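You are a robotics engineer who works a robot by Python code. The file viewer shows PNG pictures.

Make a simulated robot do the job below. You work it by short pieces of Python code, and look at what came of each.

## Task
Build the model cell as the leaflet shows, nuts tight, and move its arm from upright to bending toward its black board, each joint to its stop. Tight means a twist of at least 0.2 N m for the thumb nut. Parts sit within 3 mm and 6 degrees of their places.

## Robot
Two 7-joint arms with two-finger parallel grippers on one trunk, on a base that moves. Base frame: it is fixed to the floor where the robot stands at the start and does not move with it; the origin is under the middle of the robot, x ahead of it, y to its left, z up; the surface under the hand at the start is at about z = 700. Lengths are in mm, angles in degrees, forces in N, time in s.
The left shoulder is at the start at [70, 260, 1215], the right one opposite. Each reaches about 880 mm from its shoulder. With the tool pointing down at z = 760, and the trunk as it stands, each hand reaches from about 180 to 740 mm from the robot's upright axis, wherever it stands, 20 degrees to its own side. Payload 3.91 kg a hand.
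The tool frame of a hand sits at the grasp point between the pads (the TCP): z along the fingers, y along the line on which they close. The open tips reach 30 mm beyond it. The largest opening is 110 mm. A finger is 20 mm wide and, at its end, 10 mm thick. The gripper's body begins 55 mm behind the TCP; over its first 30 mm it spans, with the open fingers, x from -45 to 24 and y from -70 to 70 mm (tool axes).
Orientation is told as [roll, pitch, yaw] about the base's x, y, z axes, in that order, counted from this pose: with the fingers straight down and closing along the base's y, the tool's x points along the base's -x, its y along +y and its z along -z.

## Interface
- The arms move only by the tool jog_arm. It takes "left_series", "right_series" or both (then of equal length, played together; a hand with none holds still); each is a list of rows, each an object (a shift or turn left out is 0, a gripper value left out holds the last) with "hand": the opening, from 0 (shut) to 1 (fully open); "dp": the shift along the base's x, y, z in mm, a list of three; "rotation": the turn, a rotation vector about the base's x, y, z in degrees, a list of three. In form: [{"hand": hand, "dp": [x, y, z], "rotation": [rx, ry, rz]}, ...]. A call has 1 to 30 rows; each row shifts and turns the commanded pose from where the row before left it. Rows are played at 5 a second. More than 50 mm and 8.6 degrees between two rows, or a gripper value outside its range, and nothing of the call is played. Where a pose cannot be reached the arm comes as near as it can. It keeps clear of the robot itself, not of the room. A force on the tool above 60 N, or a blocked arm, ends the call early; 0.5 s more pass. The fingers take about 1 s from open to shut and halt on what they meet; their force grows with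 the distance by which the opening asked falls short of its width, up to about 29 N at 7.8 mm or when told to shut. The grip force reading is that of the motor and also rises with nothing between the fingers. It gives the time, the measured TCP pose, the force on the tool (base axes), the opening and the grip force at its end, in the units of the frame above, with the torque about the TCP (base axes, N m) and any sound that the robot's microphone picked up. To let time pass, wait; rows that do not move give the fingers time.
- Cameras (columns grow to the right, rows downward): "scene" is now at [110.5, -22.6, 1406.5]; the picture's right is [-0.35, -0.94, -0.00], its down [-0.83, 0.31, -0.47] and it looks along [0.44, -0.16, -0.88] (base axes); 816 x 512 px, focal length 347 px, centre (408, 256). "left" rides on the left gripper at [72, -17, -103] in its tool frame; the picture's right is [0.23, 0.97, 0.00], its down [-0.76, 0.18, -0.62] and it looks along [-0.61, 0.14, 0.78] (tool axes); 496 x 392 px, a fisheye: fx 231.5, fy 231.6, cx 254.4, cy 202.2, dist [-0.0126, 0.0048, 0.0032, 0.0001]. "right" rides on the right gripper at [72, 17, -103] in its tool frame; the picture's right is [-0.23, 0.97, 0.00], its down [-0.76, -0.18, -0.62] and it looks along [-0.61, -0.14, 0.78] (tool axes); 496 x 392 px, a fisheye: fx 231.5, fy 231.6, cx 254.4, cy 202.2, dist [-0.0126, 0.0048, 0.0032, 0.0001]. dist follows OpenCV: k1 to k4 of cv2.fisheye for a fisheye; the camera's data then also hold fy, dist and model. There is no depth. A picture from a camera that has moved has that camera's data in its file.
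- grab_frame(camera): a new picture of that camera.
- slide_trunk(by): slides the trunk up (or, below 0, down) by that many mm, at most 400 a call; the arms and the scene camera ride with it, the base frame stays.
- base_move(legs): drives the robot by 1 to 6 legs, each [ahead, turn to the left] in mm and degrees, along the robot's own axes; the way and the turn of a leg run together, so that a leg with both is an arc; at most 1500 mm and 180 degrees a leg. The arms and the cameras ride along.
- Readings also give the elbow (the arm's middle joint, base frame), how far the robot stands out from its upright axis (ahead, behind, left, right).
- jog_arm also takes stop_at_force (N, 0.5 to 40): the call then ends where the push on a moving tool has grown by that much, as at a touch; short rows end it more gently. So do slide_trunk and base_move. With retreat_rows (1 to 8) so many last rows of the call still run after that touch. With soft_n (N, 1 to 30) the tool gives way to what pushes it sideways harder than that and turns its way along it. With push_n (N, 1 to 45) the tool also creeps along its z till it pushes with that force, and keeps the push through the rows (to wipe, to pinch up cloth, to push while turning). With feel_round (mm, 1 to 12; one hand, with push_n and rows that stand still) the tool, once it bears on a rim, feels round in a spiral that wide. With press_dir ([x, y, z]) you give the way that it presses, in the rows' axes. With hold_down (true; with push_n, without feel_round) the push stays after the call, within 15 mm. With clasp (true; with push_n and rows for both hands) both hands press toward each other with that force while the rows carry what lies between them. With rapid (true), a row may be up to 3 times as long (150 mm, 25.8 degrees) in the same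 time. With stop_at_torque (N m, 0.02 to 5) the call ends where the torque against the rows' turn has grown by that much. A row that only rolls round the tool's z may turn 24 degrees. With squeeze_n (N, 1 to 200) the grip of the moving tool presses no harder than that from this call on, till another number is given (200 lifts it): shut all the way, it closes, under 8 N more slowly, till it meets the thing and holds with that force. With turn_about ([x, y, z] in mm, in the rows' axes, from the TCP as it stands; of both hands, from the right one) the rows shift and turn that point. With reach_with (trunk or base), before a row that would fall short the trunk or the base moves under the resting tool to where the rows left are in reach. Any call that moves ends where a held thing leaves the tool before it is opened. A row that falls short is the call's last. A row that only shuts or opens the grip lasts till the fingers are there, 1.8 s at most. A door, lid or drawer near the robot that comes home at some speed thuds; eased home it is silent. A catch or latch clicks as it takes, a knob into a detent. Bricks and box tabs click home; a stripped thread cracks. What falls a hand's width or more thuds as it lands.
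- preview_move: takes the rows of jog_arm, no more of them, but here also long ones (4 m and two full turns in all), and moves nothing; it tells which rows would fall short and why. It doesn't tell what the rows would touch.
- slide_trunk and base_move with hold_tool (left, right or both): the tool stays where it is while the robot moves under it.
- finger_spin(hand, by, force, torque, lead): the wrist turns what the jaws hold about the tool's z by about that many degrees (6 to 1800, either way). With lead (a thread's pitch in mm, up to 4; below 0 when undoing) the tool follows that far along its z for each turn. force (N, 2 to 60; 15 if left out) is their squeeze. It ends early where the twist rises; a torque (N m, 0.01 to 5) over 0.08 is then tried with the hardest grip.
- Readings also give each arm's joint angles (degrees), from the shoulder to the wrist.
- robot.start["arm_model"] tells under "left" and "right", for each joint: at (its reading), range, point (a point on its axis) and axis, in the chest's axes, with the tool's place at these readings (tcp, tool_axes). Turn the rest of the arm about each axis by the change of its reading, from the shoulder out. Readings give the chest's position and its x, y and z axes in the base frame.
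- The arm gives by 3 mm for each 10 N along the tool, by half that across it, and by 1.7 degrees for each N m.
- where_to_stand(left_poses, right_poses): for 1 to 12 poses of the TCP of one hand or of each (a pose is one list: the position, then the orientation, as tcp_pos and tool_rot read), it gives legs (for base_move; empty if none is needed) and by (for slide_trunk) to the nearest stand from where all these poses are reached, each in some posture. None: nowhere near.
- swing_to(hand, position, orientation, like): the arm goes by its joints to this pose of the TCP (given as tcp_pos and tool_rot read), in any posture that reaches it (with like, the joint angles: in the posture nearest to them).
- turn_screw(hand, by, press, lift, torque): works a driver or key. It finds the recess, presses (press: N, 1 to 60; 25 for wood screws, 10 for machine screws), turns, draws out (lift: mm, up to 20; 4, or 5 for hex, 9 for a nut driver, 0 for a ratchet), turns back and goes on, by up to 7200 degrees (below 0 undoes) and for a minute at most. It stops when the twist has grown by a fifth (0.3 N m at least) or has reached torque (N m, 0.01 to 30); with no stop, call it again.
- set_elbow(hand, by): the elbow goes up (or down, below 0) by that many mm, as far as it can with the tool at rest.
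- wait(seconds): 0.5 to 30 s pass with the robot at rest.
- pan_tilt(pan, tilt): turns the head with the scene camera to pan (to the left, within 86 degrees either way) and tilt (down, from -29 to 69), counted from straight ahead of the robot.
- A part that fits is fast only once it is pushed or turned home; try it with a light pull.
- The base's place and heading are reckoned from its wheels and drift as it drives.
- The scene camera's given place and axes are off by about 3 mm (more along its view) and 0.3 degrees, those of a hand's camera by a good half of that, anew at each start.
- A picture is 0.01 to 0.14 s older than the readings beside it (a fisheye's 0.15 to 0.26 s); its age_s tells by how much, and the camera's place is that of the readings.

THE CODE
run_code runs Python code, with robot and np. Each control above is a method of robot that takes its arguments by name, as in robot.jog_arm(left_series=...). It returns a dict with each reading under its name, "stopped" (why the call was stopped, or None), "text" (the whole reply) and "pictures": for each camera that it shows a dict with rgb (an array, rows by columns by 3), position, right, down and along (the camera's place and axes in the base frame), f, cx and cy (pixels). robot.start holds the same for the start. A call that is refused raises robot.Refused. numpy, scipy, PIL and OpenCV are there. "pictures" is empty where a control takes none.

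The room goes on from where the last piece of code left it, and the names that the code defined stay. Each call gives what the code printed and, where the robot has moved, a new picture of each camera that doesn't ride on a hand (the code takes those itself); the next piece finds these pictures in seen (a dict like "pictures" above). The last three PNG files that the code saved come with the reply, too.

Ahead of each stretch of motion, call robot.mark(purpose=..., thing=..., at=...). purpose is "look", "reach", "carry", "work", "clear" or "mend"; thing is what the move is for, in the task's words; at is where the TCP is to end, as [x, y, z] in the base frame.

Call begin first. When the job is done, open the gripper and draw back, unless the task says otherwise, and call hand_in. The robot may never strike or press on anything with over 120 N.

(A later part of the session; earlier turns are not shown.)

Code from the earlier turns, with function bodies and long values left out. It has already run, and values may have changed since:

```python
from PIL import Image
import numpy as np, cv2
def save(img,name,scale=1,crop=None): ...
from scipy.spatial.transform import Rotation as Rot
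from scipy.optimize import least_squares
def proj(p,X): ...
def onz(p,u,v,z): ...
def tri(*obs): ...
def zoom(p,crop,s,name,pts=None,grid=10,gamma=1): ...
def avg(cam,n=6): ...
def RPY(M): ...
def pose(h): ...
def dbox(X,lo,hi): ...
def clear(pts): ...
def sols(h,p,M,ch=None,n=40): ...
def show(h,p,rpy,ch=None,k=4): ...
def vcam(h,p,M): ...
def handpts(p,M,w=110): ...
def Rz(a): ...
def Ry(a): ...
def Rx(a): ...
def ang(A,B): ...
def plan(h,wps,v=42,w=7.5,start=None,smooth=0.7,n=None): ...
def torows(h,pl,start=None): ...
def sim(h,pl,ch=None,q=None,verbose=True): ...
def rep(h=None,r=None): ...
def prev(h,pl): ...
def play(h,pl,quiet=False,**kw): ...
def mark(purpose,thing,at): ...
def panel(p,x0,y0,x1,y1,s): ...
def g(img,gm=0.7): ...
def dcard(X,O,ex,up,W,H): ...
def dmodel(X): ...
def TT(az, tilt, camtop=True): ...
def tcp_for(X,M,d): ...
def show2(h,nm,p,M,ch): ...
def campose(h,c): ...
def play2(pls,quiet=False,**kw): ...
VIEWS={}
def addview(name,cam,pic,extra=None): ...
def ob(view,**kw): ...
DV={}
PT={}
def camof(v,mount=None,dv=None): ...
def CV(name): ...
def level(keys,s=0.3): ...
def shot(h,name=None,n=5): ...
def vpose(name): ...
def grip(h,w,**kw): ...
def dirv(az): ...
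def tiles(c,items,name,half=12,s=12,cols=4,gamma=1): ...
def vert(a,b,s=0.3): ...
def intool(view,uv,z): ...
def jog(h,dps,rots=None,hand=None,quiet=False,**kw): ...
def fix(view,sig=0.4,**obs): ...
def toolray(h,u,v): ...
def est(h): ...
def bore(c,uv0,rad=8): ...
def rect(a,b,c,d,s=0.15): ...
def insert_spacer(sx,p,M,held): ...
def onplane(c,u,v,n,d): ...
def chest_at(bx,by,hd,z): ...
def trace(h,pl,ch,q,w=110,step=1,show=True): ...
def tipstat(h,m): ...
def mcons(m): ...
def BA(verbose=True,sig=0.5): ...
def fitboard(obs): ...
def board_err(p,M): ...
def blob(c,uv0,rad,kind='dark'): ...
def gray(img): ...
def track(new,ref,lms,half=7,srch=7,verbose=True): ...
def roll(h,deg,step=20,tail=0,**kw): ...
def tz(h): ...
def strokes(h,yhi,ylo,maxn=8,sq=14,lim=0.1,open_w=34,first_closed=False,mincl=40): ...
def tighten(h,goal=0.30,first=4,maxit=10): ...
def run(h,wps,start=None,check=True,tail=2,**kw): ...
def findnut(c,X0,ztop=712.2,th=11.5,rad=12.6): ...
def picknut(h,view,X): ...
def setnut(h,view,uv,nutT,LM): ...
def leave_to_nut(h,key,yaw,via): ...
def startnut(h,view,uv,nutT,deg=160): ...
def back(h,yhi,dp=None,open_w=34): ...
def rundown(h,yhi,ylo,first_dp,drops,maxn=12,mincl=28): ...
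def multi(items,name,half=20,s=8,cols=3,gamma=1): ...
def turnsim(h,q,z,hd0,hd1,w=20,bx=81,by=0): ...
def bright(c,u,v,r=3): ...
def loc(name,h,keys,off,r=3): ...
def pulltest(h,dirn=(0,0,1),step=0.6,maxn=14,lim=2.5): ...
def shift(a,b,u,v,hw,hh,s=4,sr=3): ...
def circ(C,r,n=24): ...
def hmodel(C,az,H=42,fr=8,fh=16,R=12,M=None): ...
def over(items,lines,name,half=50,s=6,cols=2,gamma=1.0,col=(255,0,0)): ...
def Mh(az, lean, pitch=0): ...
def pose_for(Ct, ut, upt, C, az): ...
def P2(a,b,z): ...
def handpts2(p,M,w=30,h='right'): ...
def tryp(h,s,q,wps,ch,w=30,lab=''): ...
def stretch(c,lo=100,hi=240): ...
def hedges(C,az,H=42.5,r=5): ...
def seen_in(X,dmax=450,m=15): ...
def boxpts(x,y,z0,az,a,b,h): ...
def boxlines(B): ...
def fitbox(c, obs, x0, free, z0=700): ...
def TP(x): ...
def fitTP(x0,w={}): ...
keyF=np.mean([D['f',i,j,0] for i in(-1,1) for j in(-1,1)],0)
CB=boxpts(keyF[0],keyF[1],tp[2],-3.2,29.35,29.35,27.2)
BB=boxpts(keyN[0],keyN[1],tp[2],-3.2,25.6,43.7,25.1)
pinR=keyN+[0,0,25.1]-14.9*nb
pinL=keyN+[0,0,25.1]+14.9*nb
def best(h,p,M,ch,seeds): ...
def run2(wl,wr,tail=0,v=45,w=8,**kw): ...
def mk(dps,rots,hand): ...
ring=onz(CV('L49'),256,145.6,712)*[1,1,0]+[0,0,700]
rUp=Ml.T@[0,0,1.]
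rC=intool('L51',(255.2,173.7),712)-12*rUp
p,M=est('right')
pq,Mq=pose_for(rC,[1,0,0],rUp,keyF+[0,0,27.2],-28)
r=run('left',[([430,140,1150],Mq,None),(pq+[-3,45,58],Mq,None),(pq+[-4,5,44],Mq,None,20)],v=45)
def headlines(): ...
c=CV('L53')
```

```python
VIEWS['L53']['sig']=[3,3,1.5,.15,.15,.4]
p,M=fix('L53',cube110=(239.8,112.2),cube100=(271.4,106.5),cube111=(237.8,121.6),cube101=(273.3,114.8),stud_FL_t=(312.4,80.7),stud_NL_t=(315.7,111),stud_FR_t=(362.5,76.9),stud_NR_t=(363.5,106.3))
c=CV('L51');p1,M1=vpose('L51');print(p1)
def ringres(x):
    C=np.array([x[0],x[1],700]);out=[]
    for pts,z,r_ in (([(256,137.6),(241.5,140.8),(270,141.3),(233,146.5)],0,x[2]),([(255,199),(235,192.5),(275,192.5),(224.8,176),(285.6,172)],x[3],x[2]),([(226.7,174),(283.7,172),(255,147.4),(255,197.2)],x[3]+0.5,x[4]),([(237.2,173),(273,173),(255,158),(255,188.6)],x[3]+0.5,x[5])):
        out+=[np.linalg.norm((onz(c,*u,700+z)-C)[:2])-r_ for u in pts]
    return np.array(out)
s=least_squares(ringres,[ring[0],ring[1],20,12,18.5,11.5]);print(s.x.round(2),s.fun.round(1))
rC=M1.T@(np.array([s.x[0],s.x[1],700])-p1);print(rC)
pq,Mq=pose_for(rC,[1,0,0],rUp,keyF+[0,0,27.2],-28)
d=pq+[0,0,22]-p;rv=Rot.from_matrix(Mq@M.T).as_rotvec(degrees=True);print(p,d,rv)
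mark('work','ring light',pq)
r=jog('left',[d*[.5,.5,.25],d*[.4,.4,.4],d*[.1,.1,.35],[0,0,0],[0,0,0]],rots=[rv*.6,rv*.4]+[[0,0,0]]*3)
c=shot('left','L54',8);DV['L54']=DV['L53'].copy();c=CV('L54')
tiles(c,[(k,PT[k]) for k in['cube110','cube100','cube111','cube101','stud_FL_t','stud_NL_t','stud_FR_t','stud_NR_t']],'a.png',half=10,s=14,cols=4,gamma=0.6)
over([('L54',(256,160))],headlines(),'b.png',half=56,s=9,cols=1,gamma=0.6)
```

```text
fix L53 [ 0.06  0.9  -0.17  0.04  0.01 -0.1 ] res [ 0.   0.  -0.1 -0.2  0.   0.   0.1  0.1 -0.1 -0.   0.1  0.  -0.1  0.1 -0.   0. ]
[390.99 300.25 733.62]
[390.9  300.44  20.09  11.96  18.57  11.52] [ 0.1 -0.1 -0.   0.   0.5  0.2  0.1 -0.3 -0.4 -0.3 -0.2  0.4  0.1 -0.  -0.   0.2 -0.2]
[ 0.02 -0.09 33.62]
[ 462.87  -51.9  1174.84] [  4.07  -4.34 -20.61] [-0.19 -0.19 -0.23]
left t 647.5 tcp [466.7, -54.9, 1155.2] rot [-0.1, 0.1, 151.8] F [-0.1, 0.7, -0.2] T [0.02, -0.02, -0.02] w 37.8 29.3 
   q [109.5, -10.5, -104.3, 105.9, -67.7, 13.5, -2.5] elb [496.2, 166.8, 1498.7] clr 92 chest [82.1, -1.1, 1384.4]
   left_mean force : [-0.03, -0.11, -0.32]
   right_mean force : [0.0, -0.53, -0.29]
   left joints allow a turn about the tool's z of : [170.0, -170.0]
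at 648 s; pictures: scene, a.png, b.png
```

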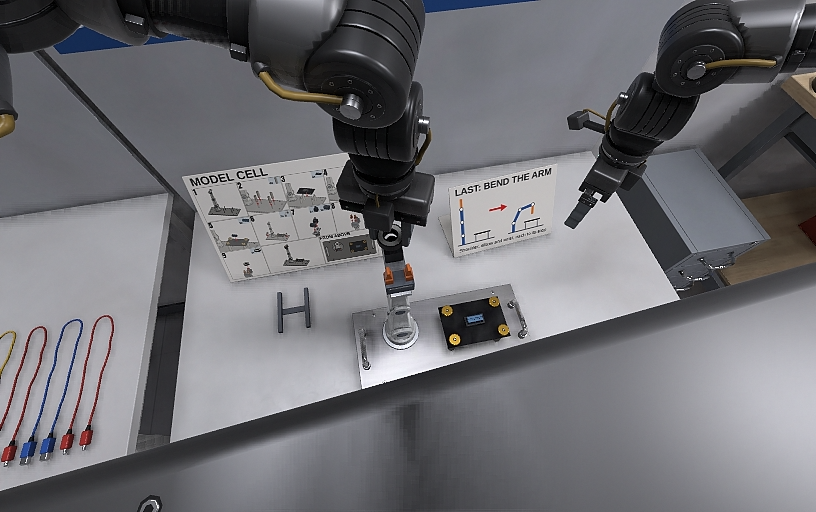

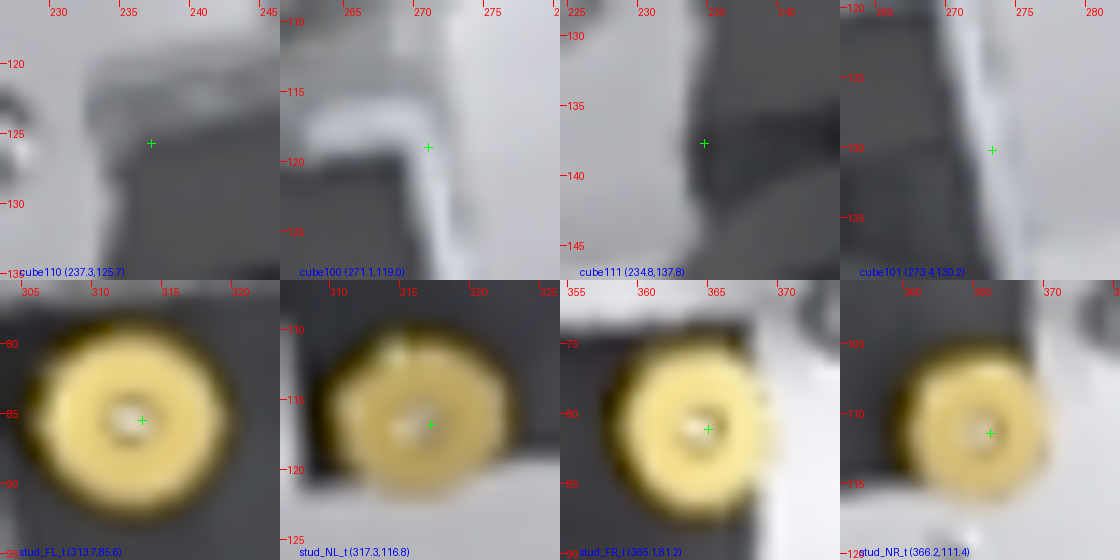

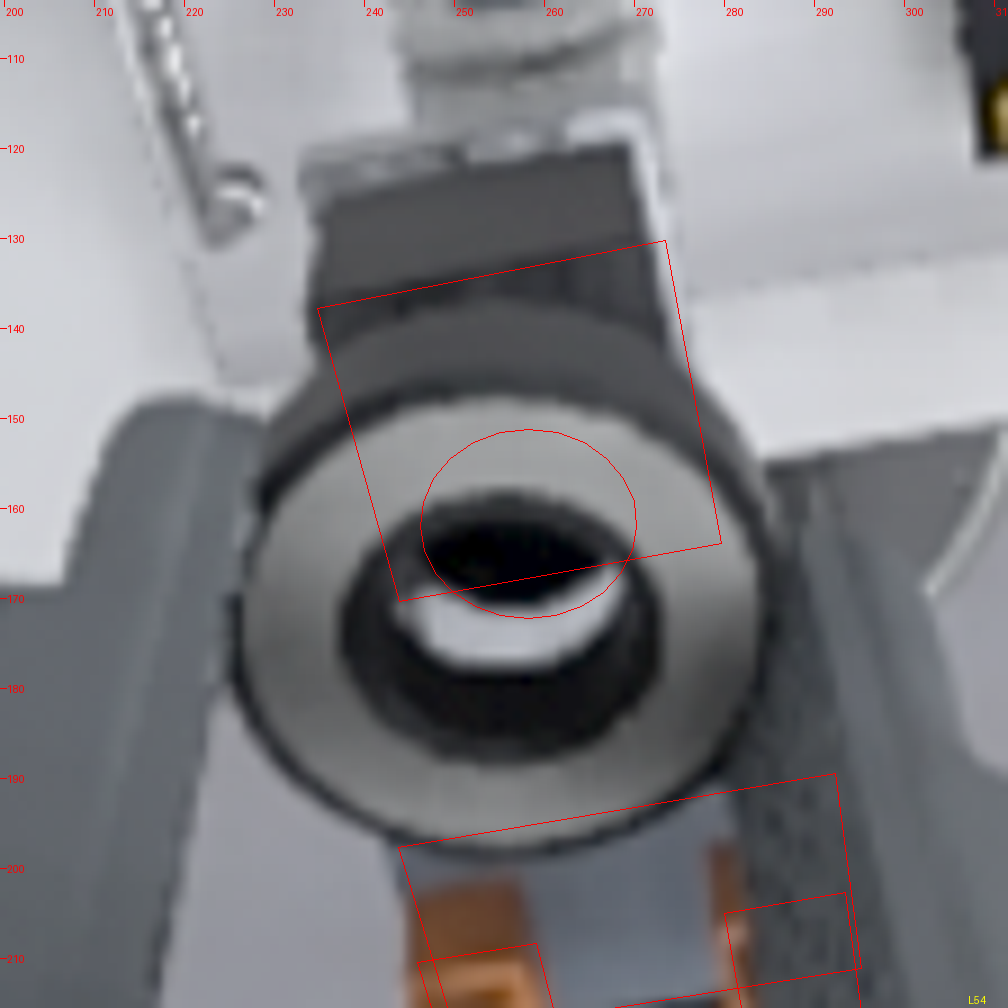

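```python
VIEWS['L54']['sig']=[3,3,1.5,.15,.15,.4]
p,M=fix('L54',cube110=(235.3,126),cube100=(269.6,119),cube111=(233.2,137.3),cube101=(271.8,129.7),stud_FL_t=(312.9,85.6),stud_NL_t=(316.5,116.8),stud_FR_t=(364.4,81.1),stud_NR_t=(365.5,111.3))
d=keyF+[0,0,27.2]-(p+M@rC);print(p,d,Rot.from_matrix(Mq@M.T).as_rotvec(degrees=True))
r=jog('left',[[d[0],d[1],-1.0],[0,0,-1]]+[[0,0,-2]]*13,stop_at_force=5)
c=shot('left','L55',6);DV['L55']=DV['L54'].copy();c=CV('L55');print(vpose('L55')[0],pq)
over([('L55',(256,165))],headlines(),'b.png',half=56,s=9,cols=1,gamma=0.6)
```

```text
fix L54 [-0.51 -0.25 -0.18 -0.03 -0.02 -0.08] res [ 0.4 -0.4 -0.1 -0.2 -0.1  0.3 -0.2  0.3 -0.1 -0.1  0.1  0.  -0.1  0.   0.   0.1]
[ 467.4   -55.42 1154.95] [ -0.62  -0.79 -22.71] [0.04 0.26 0.25]
left t 650.2 tcp [466.4, -56.3, 1137.6] rot [-0.1, 0.1, 151.8] F [1.2, -1.6, -4.1] T [-0.04, -0.07, 0.02] w 37.8 28.9 
   q [107.6, -10.9, -105.6, 105.7, -67.2, 11.5, -2.6] elb [501.0, 166.3, 1488.1] clr 74 chest [83.5, -0.5, 1383.6]
STOPPED stopped in row 11 (left hand): the force on the tool changed by as much as was asked; the commanded pose now lies on the row's line, as far along as the tool got
   left joints allow a turn about the tool's z of : [170.0, -170.0]
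   stopped in row 11 (left hand) : the force on the tool changed by as much as was asked; the commanded pose now lies on the row's line, as far along as the tool got
[ 467.21  -57.05 1138.05] [ 466.94  -56.23 1132.23]
at 650 s; pictures: scene, b.png
```

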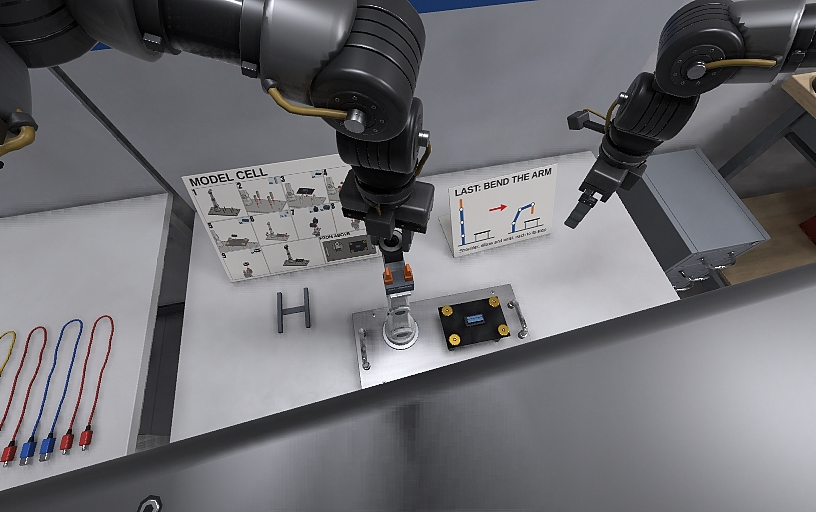

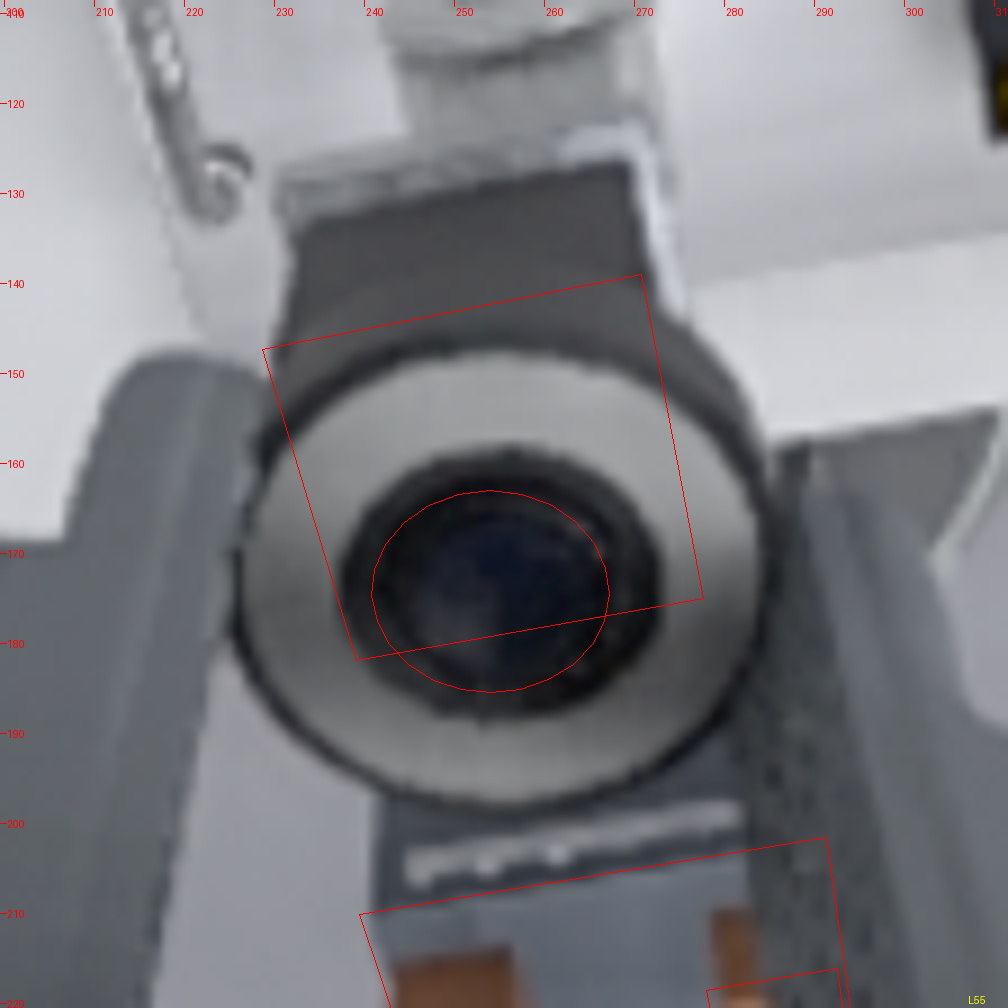

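```python
r=jog('left',[[0,0,0]]*10,push_n=14,press_dir=[0,0,-1])
c=shot('left','L56',6);DV['L56']=DV['L54'].copy();c=CV('L56');print(vpose('L56')[0],pq)
over([('L56',(256,165))],headlines(),'b.png',half=56,s=9,cols=1,gamma=0.6)
```

```text
left t 652.4 tcp [468.1, -56.9, 1133.8] rot [-0.2, 0.2, 151.8] F [1.7, 0.2, 12.8] T [0.0, -0.01, 0.03] w 37.8 29.0 
   q [106.9, -11.1, -106.1, 105.3, -67.1, 10.8, -2.8] elb [501.8, 164.2, 1482.5] clr 69 chest [80.4, -0.2, 1384.3]
   left_mean force : [1.74, 0.26, 10.06]
   right_mean force : [0.0, 0.06, 0.03]
   left joints allow a turn about the tool's z of : [170.0, -170.0]
   heard : snap
[ 467.66  -57.26 1133.75] [ 466.94  -56.23 1132.23]
at 652 s; pictures: scene, b.png
```

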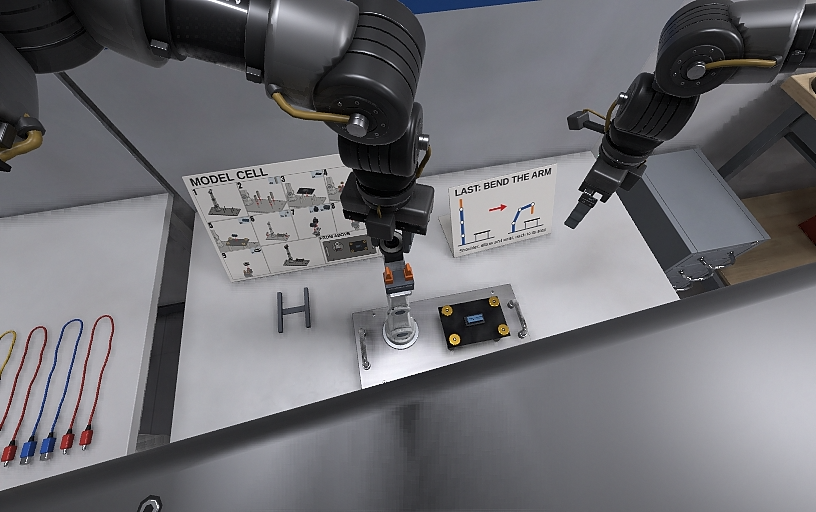

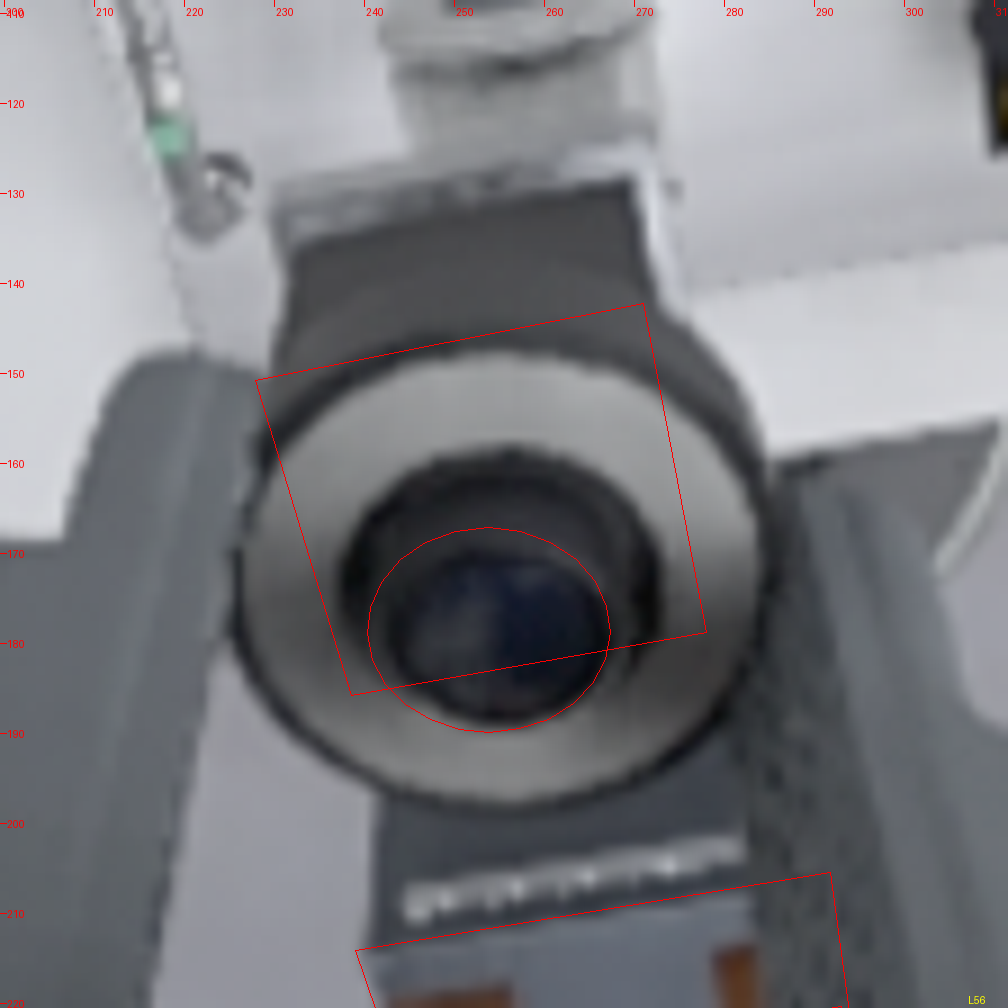

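```python
r=jog('left',[[0,0,3],[0,0,2.7],[0,0,0],[0,0,0],[0,0,0]])
VIEWS['R57']['sig']=[3,3,1.5,.15,.15,.4]
c=CV('R57');tiles(c,[(k,PT[k]) for k in['plateFL','scrFL']]+[('S',(72.7,233.2)),('E',(17.5,294))],'a.png',half=12,s=12,cols=4)
multi([('R39',(250,88)),('R40',(253,98)),('R7',[460,-55,800]),('R10',[460,-55,800]),('R23',[415,-53,800]),('R28s',[415,-53,800])],'b.png',half=24,s=9)
c=shot('right','R66',6);save(c['rgb'],'c.png',2)
```

```text
left t 653.5 tcp [468.1, -57.0, 1133.8] rot [-0.2, 0.1, 151.8] F [2.2, -0.2, 0.2] T [0.0, -0.02, 0.02] w 37.8 28.6 
   q [107.0, -11.2, -106.0, 105.3, -67.2, 11.0, -2.7] elb [500.1, 163.8, 1482.5] clr 70 chest [82.8, -1.1, 1384.2]
   left_mean force : [1.9, 0.12, 0.32]
   right_mean force : [0.12, 0.22, -0.16]
   left joints allow a turn about the tool's z of : [170.0, -170.0]
at 654 s; pictures: scene, a.png, b.png, c.png
```

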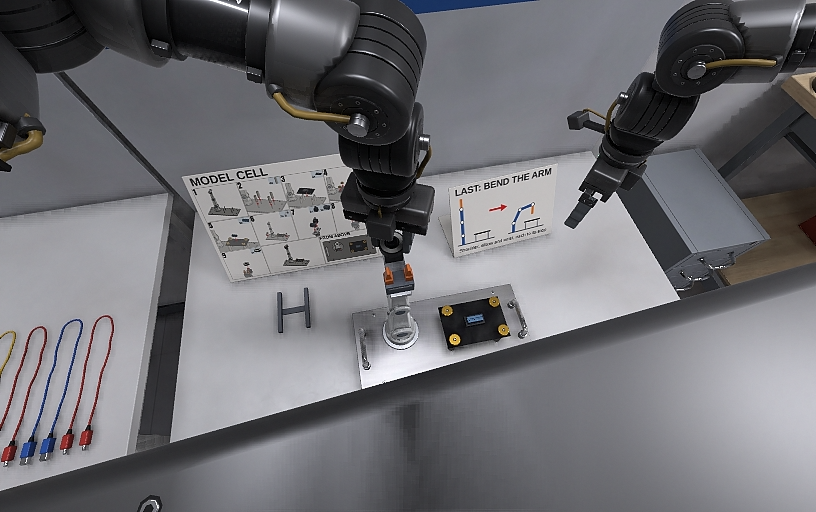

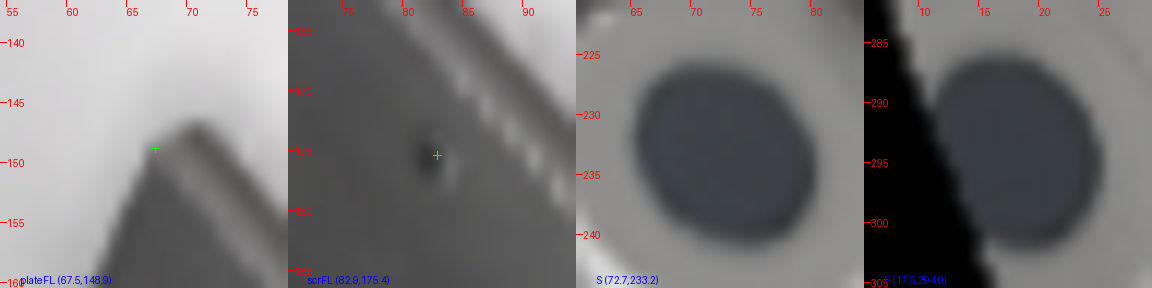

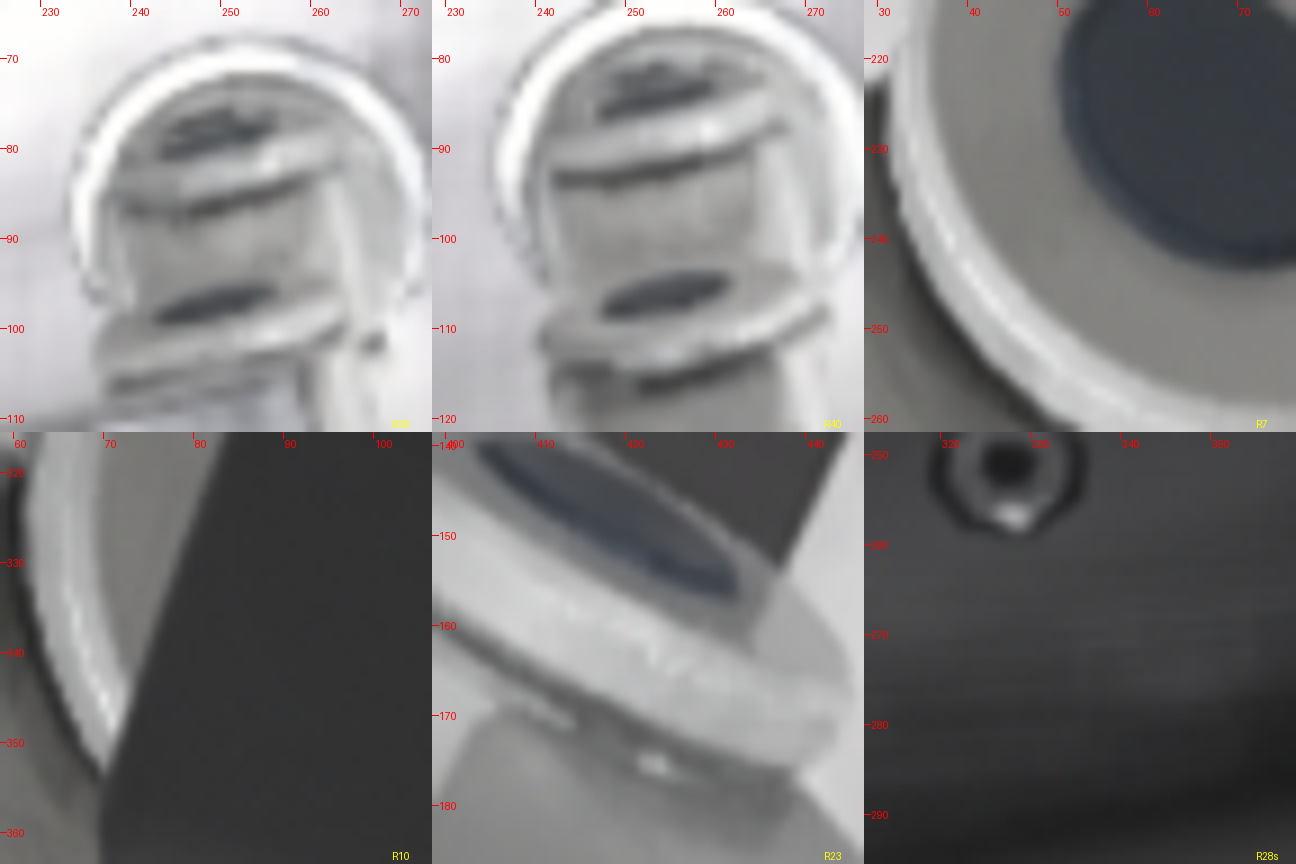

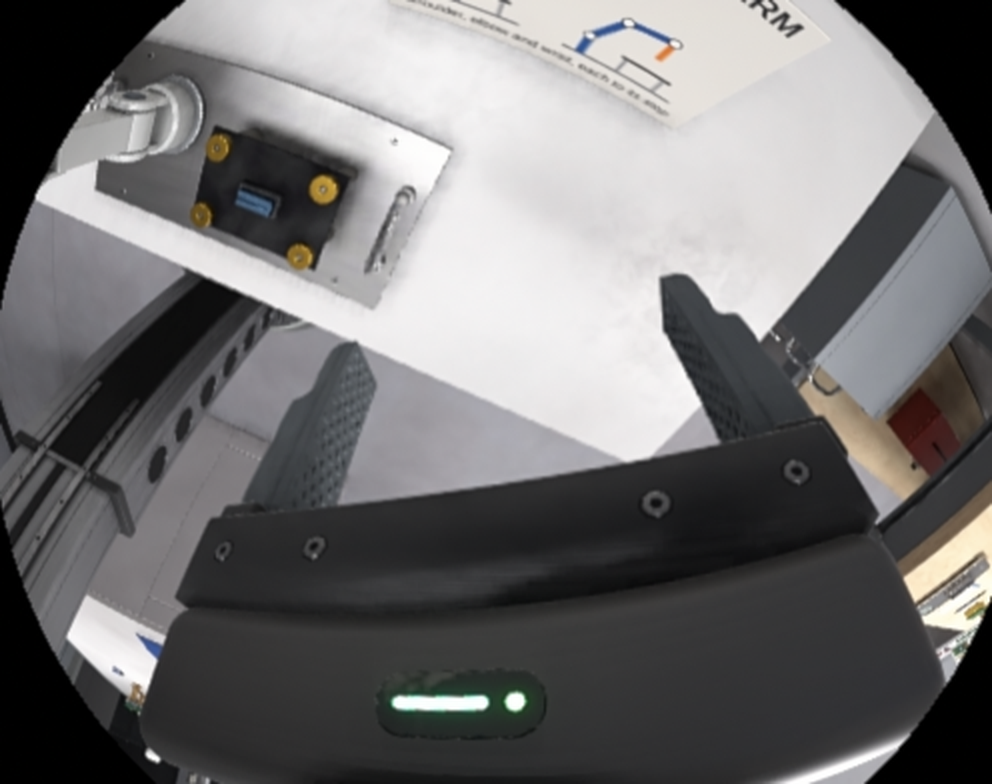

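```python
sc=avg('scene',4);Image.fromarray(sc['rgb']).resize((1632,1024),Image.BICUBIC).save('sc.png')
rr=avg('right',4);Image.fromarray(rr['rgb']).resize((992,784),Image.BICUBIC).save('rr.png')
ll=avg('left',4);Image.fromarray(ll['rgb']).resize((992,784),Image.BICUBIC).save('ll.png')
```

```text
at 654 s; pictures: sc.png, rr.png, ll.png
```

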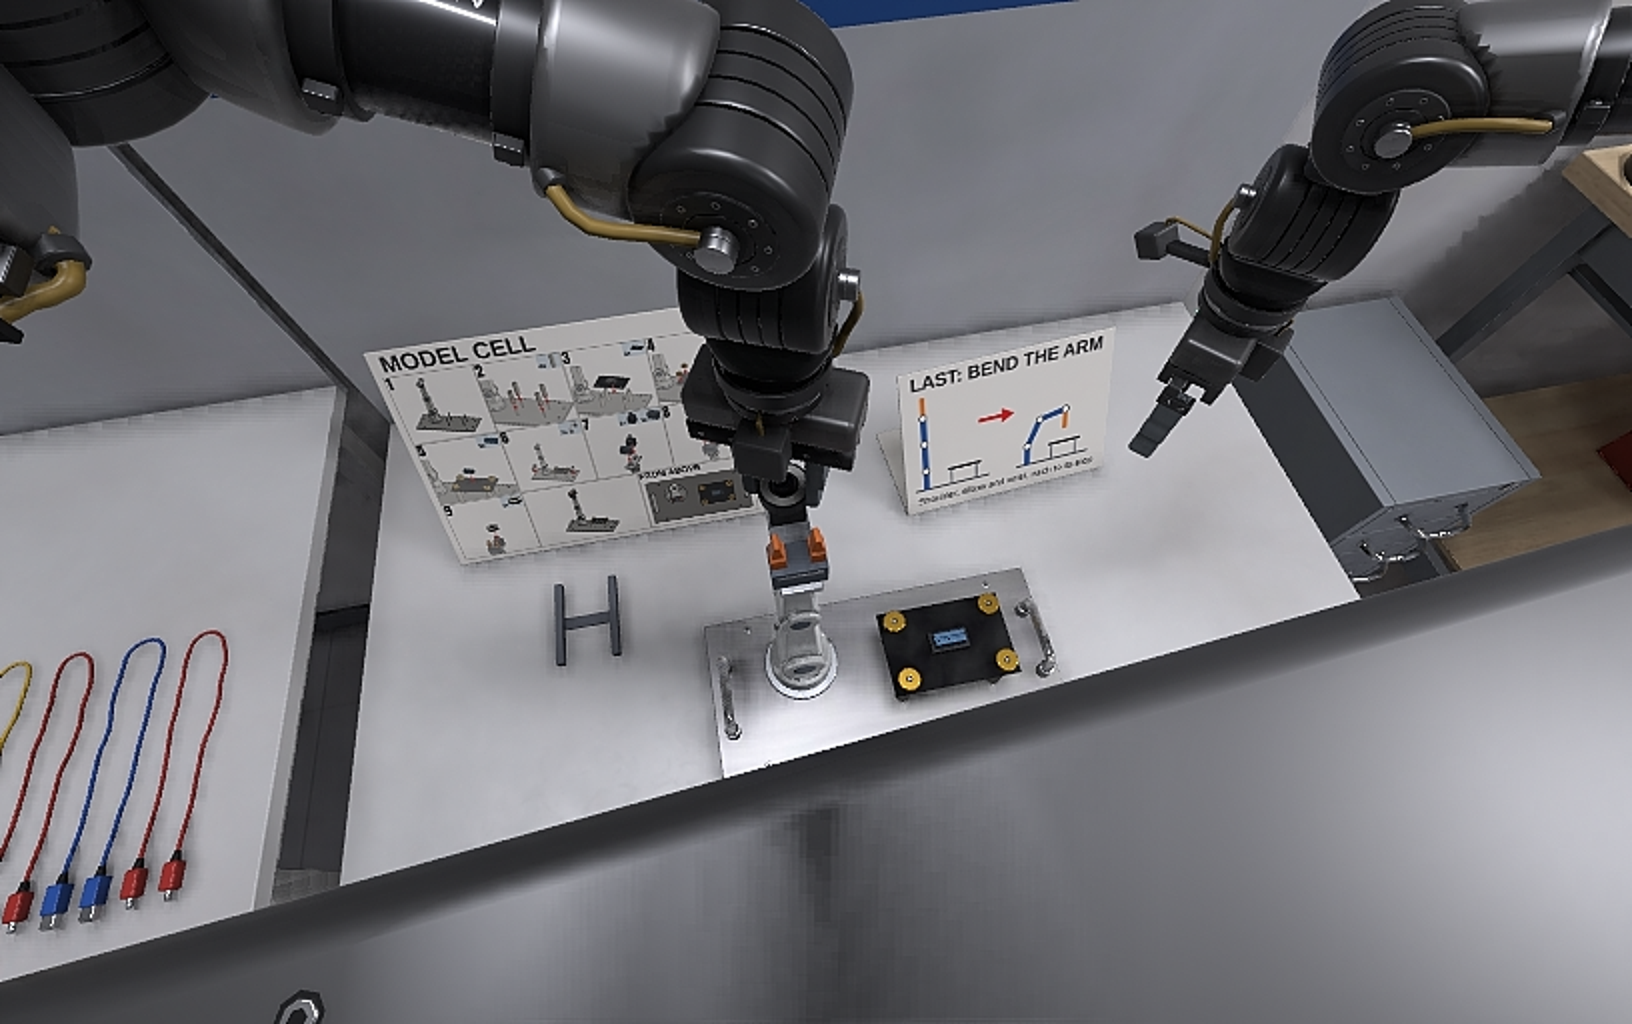

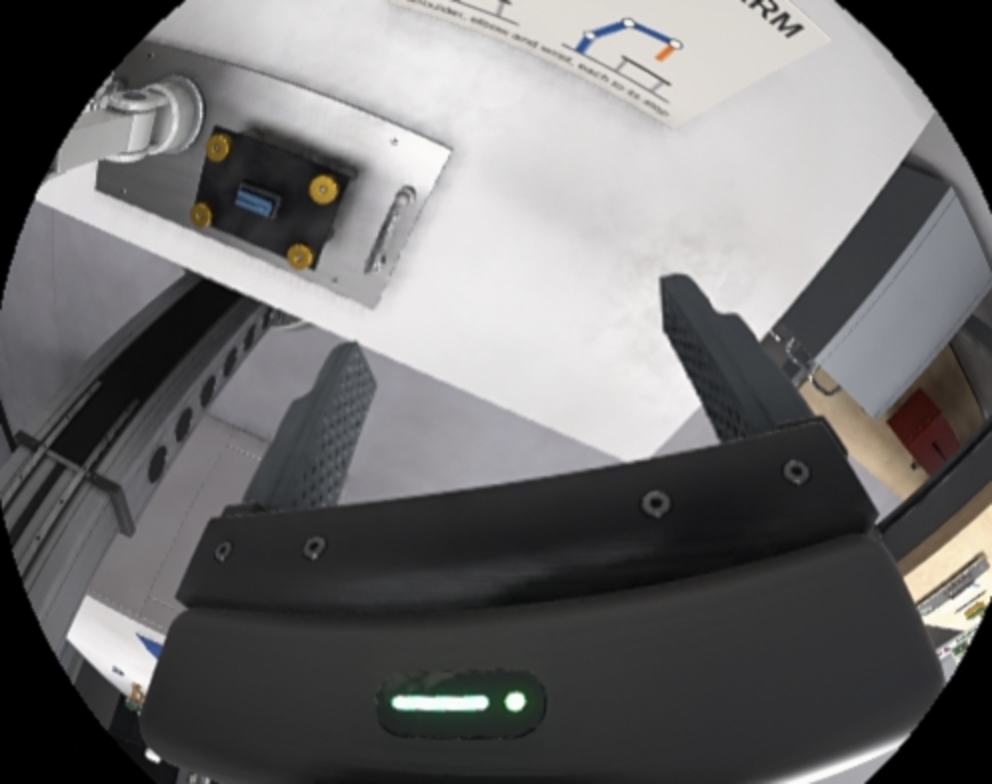

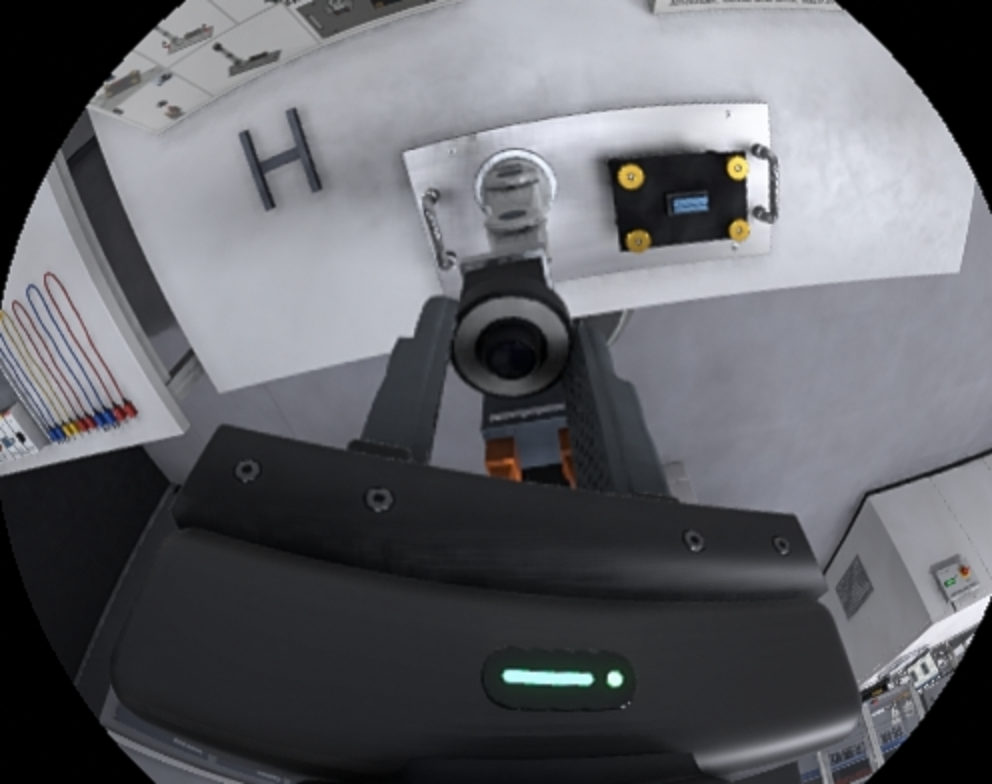

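```python
rep('left')
p,M=pose('left')
mark('work','ring light',p+[0,0,1.2])
r=jog('left',[[0,0,1.2],[0,0,0],[0,0,0],[0,0,0]])
```

```text
left t 653.5 tcp [468.1, -57.0, 1133.8] rot [-0.2, 0.1, 151.8] F [2.2, -0.2, 0.2] T [0.0, -0.02, 0.02] w 37.8 28.6 
   q [107.0, -11.2, -106.0, 105.3, -67.2, 11.0, -2.7] elb [500.1, 163.8, 1482.5] clr 70 chest [82.8, -1.1, 1384.2]
left t 654.4 tcp [468.1, -57.1, 1133.8] rot [-0.2, 0.1, 151.8] F [1.5, -1.1, -1.9] T [0.01, -0.01, 0.02] w 37.8 29.0 
   q [107.0, -11.2, -106.0, 105.3, -67.2, 11.0, -2.7] elb [500.1, 163.8, 1482.5] clr 70 chest [83.0, -1.1, 1384.2]
   left_mean force : [2.0, -0.64, -2.08]
   right_mean force : [-0.44, -0.03, 0.26]
   left joints allow a turn about the tool's z of : [170.0, -170.0]
at 654 s; pictures: scene
```

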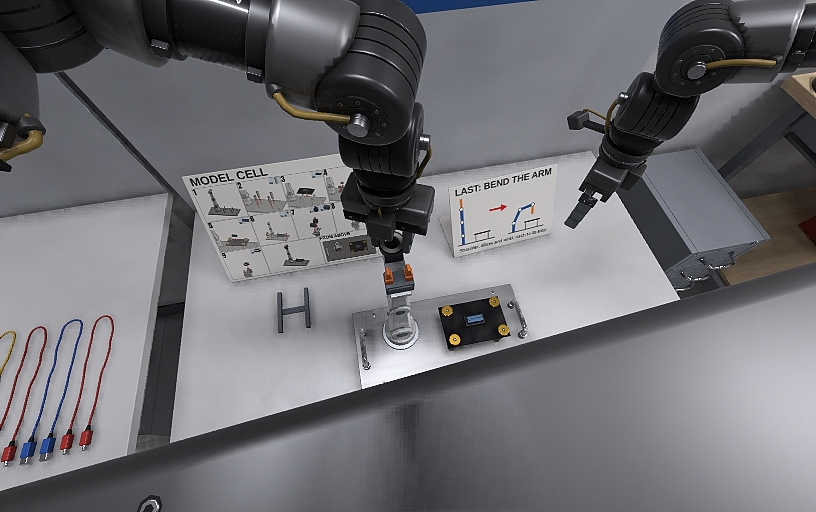

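```python
print('sh+',tri((CV('R57'),72.7,233.5),(CV('R39'),249.7,78.6),(CV('R40'),253.6,84.3),(CV('R7'),68,225)))
print('el+',tri((CV('R57'),18,294.2),(CV('R39'),249.6,97.4),(CV('R40'),254.6,106.2)))
print('sh-',tri((CV('R17'),347.3,107.4),(CV('R23'),418,148)))
# which stored views see the joints
for nm,X in (('sh',[438,-54,795]),('el',[438,-54,929]),('wr',[438,-54,1044])):
    out=[]
    for v in VIEWS:
        c=CV(v);u=proj(c,np.array(X,float));d=np.array(X)-c['position'];dist=np.linalg.norm(d)
        H,W=c['rgb'].shape[:2]
        if 5<u[0]<W-5 and 5<u[1]<H-5 and d@c['along']>0 and (VIEWS[v]['cam']=='scene' or (np.hypot(u[0]-254,u[1]-202)<245 and u[1]<260)):
            out.append('%s(%d,%d d%d x%.2f)'%(v,u[0],u[1],dist,d[0]/dist))
    print(nm,' '.join(out))
```

```text
sh+ (array([469.08, -56.09, 789.84]), [0.54, 0.38, 0.48, 1.38])
el+ (array([459.43, -55.75, 919.85]), [0.09, 0.28, 0.35])
sh- (array([408.71, -51.91, 788.69]), [0.49, 0.61])
sh S(365,259 d692 x0.47) L(239,35 d359 x-0.04) R(450,113 d566 x0.28) R4(145,90 d232 x-0.03) R5(143,110 d217 x-0.11) R6(140,110 d214 x-0.11) S6(366,259 d693 x0.47) R7(50,250 d193 x-0.82) R8(49,250 d193 x-0.83) R12(169,5 d341 x0.24) R17(332,121 d264 x0.80) S17(382,312 d755 x0.32) R18(333,127 d262 x0.81) S18(382,312 d755 x0.32) R19(335,138 d260 x0.81) R20(345,191 d259 x0.82) S20(351,310 d820 x0.33) L25(46,230 d297 x0.04) S25(351,310 d822 x0.33) R22(101,169 d191 x-0.30) R22a(108,189 d193 x-0.38) R23(406,184 d190 x0.39) R24(412,186 d182 x0.38) R26(32,193 d281 x-0.18) R26s(471,217 d282 x0.27) R28(69,91 d181 x0.07) R29(86,205 d195 x0.06) S40(350,302 d841 x0.32) L45(383,164 d191 x-0.07) L46(404,172 d174 x-0.08) L47(414,179 d169 x-0.10) S41(398,307 d727 x0.33) R39(253,94 d465 x-0.20) S42(398,321 d816 x0.29) R40(256,99 d442 x-0.22) R41(257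,100 d437 x-0.23) R42(257,101 d427 x-0.23) R43(255,102 d428 x-0.23) R46(244,48 d444 x-0.13) R47(245,50 d423 x-0.14) R48(245,52 d411 x-0.15) R49(244,52 d411 x-0.15) R53(257,153 d487 x0.09) R54(254,149 d473 x0.10) R55(255,150 d462 x0.10) R56(254,150 d463 x0.10) R57(66,244 d408 x-0.84) R61(244,105 d484 x0.09) R62(246,111 d463 x0.10) R63(246,112 d454 x0.10) R64(246,111 d455 x0.10) R65(246,111 d455 x0.10) L53(259,92 d495 x-0.20) L54(258,98 d477 x-0.22) L55(257,101 d461 x-0.23) L56(257,102 d457 x-0.23) R66(61,63 d523 x-0.24)
el S(357,221 d577 x0.56) L(230,28 d226 x-0.06) S6(357,221 d578 x0.56) R17(353,240 d268 x0.79) S17(377,288 d630 x0.39) R18(353,246 d270 x0.78) S18(377,288 d630 x0.39) R19(354,256 d274 x0.77) S20(341,290 d695 x0.39) S25(341,290 d697 x0.39) S40(339,283 d716 x0.38) S41(396,281 d602 x0.40) R39(252,113 d335 x-0.27) S42(397,300 d689 x0.35) R40(257,122 d314 x-0.32) R41(258,124 d308 x-0.33) R42(259,126 d299 x-0.33) R43(256,127 d299 x-0.33) R46(243,63 d312 x-0.19) R47(245,66 d291 x-0.21) R48(245,69 d279 x-0.21) R49(243,69 d280 x-0.21) R53(252,164 d355 x0.13) R54(248,158 d341 x0.14) R55(247,159 d329 x0.14) R56(247,159 d330 x0.14) R61(237,110 d351 x0.12) R62(238,119 d330 x0.14) R63(238,120 d321 x0.14) R64(238,119 d322 x0.14) R65(239,120 d323 x0.14) L53(260,110 d365 x-0.28) L54(259,118 d348 x-0.30) L55(258,122 d332 x-0.31) L56(258,124 d328 x-0.32)
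wr S(345,174 d487 x0.67) L(205,10 d112 x-0.12) S6(346,174 d487 x0.67) S17(371,259 d526 x0.46) S18(371,259 d526 x0.46) S20(329,266 d590 x0.45) S25(329,267 d592 x0.45) S40(327,260 d611 x0.44) S41(393,249 d499 x0.48) R39(251,146 d227 x-0.40) S42(395,276 d583 x0.41) R40(259,164 d208 x-0.48) R41(260,168 d203 x-0.50) R42(261,173 d195 x-0.51) R43(257,174 d195 x-0.51) R46(241,90 d201 x-0.30) R47(244,98 d181 x-0.33) R48(244,104 d169 x-0.35) R49(240,105 d170 x-0.35) R53(242,182 d242 x0.19) R54(235,175 d228 x0.21) R55(234,177 d217 x0.21) R56(234,177 d218 x0.22) R61(225,119 d237 x0.18) R62(224,134 d218 x0.22) R63(223,136 d209 x0.22) R64(224,135 d209 x0.22) R65(225,136 d210 x0.22) L53(262,139 d257 x-0.39) L54(261,152 d241 x-0.43) L55(260,160 d226 x-0.46) L56(259,163 d222 x-0.47)
at 654 s; pictures: none, as the robot has not moved
```

```python
ub=np.r_[dirv(-3.2)[:2],0];nb=np.cross([0,0,1],ub);ez=np.array([0,0,1.])
AX=np.array([438.8,-54.3,0])
def ringx(z,u,r,n0=0):
    a=np.linspace(0,2*np.pi,25);return AX+ub*u+nb[None]*(n0+r*np.cos(a))[:,None]+ez[None]*(z+r*np.sin(a))[:,None]
L=[ringx(789.3,-30,9),ringx(919.9,-21,8),ringx(1035,-18,7),[AX+[0,0,700],AX+[0,0,1070]]]
over([('S6',AX+[0,0,930]),('S17',AX+[0,0,930]),('S25',AX+[0,0,930]),('S41',AX+[0,0,930])],L,'o1.png',half=64,s=6)
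over([('R17',AX+[0,0,930]),('R57',AX+[0,0,860]),('R42',AX+[0,0,1000]),('R55',AX+[0,0,1000])],[],'o2.png',half=64,s=6)
```

```text
at 654 s; pictures: o1.png, o2.png
```

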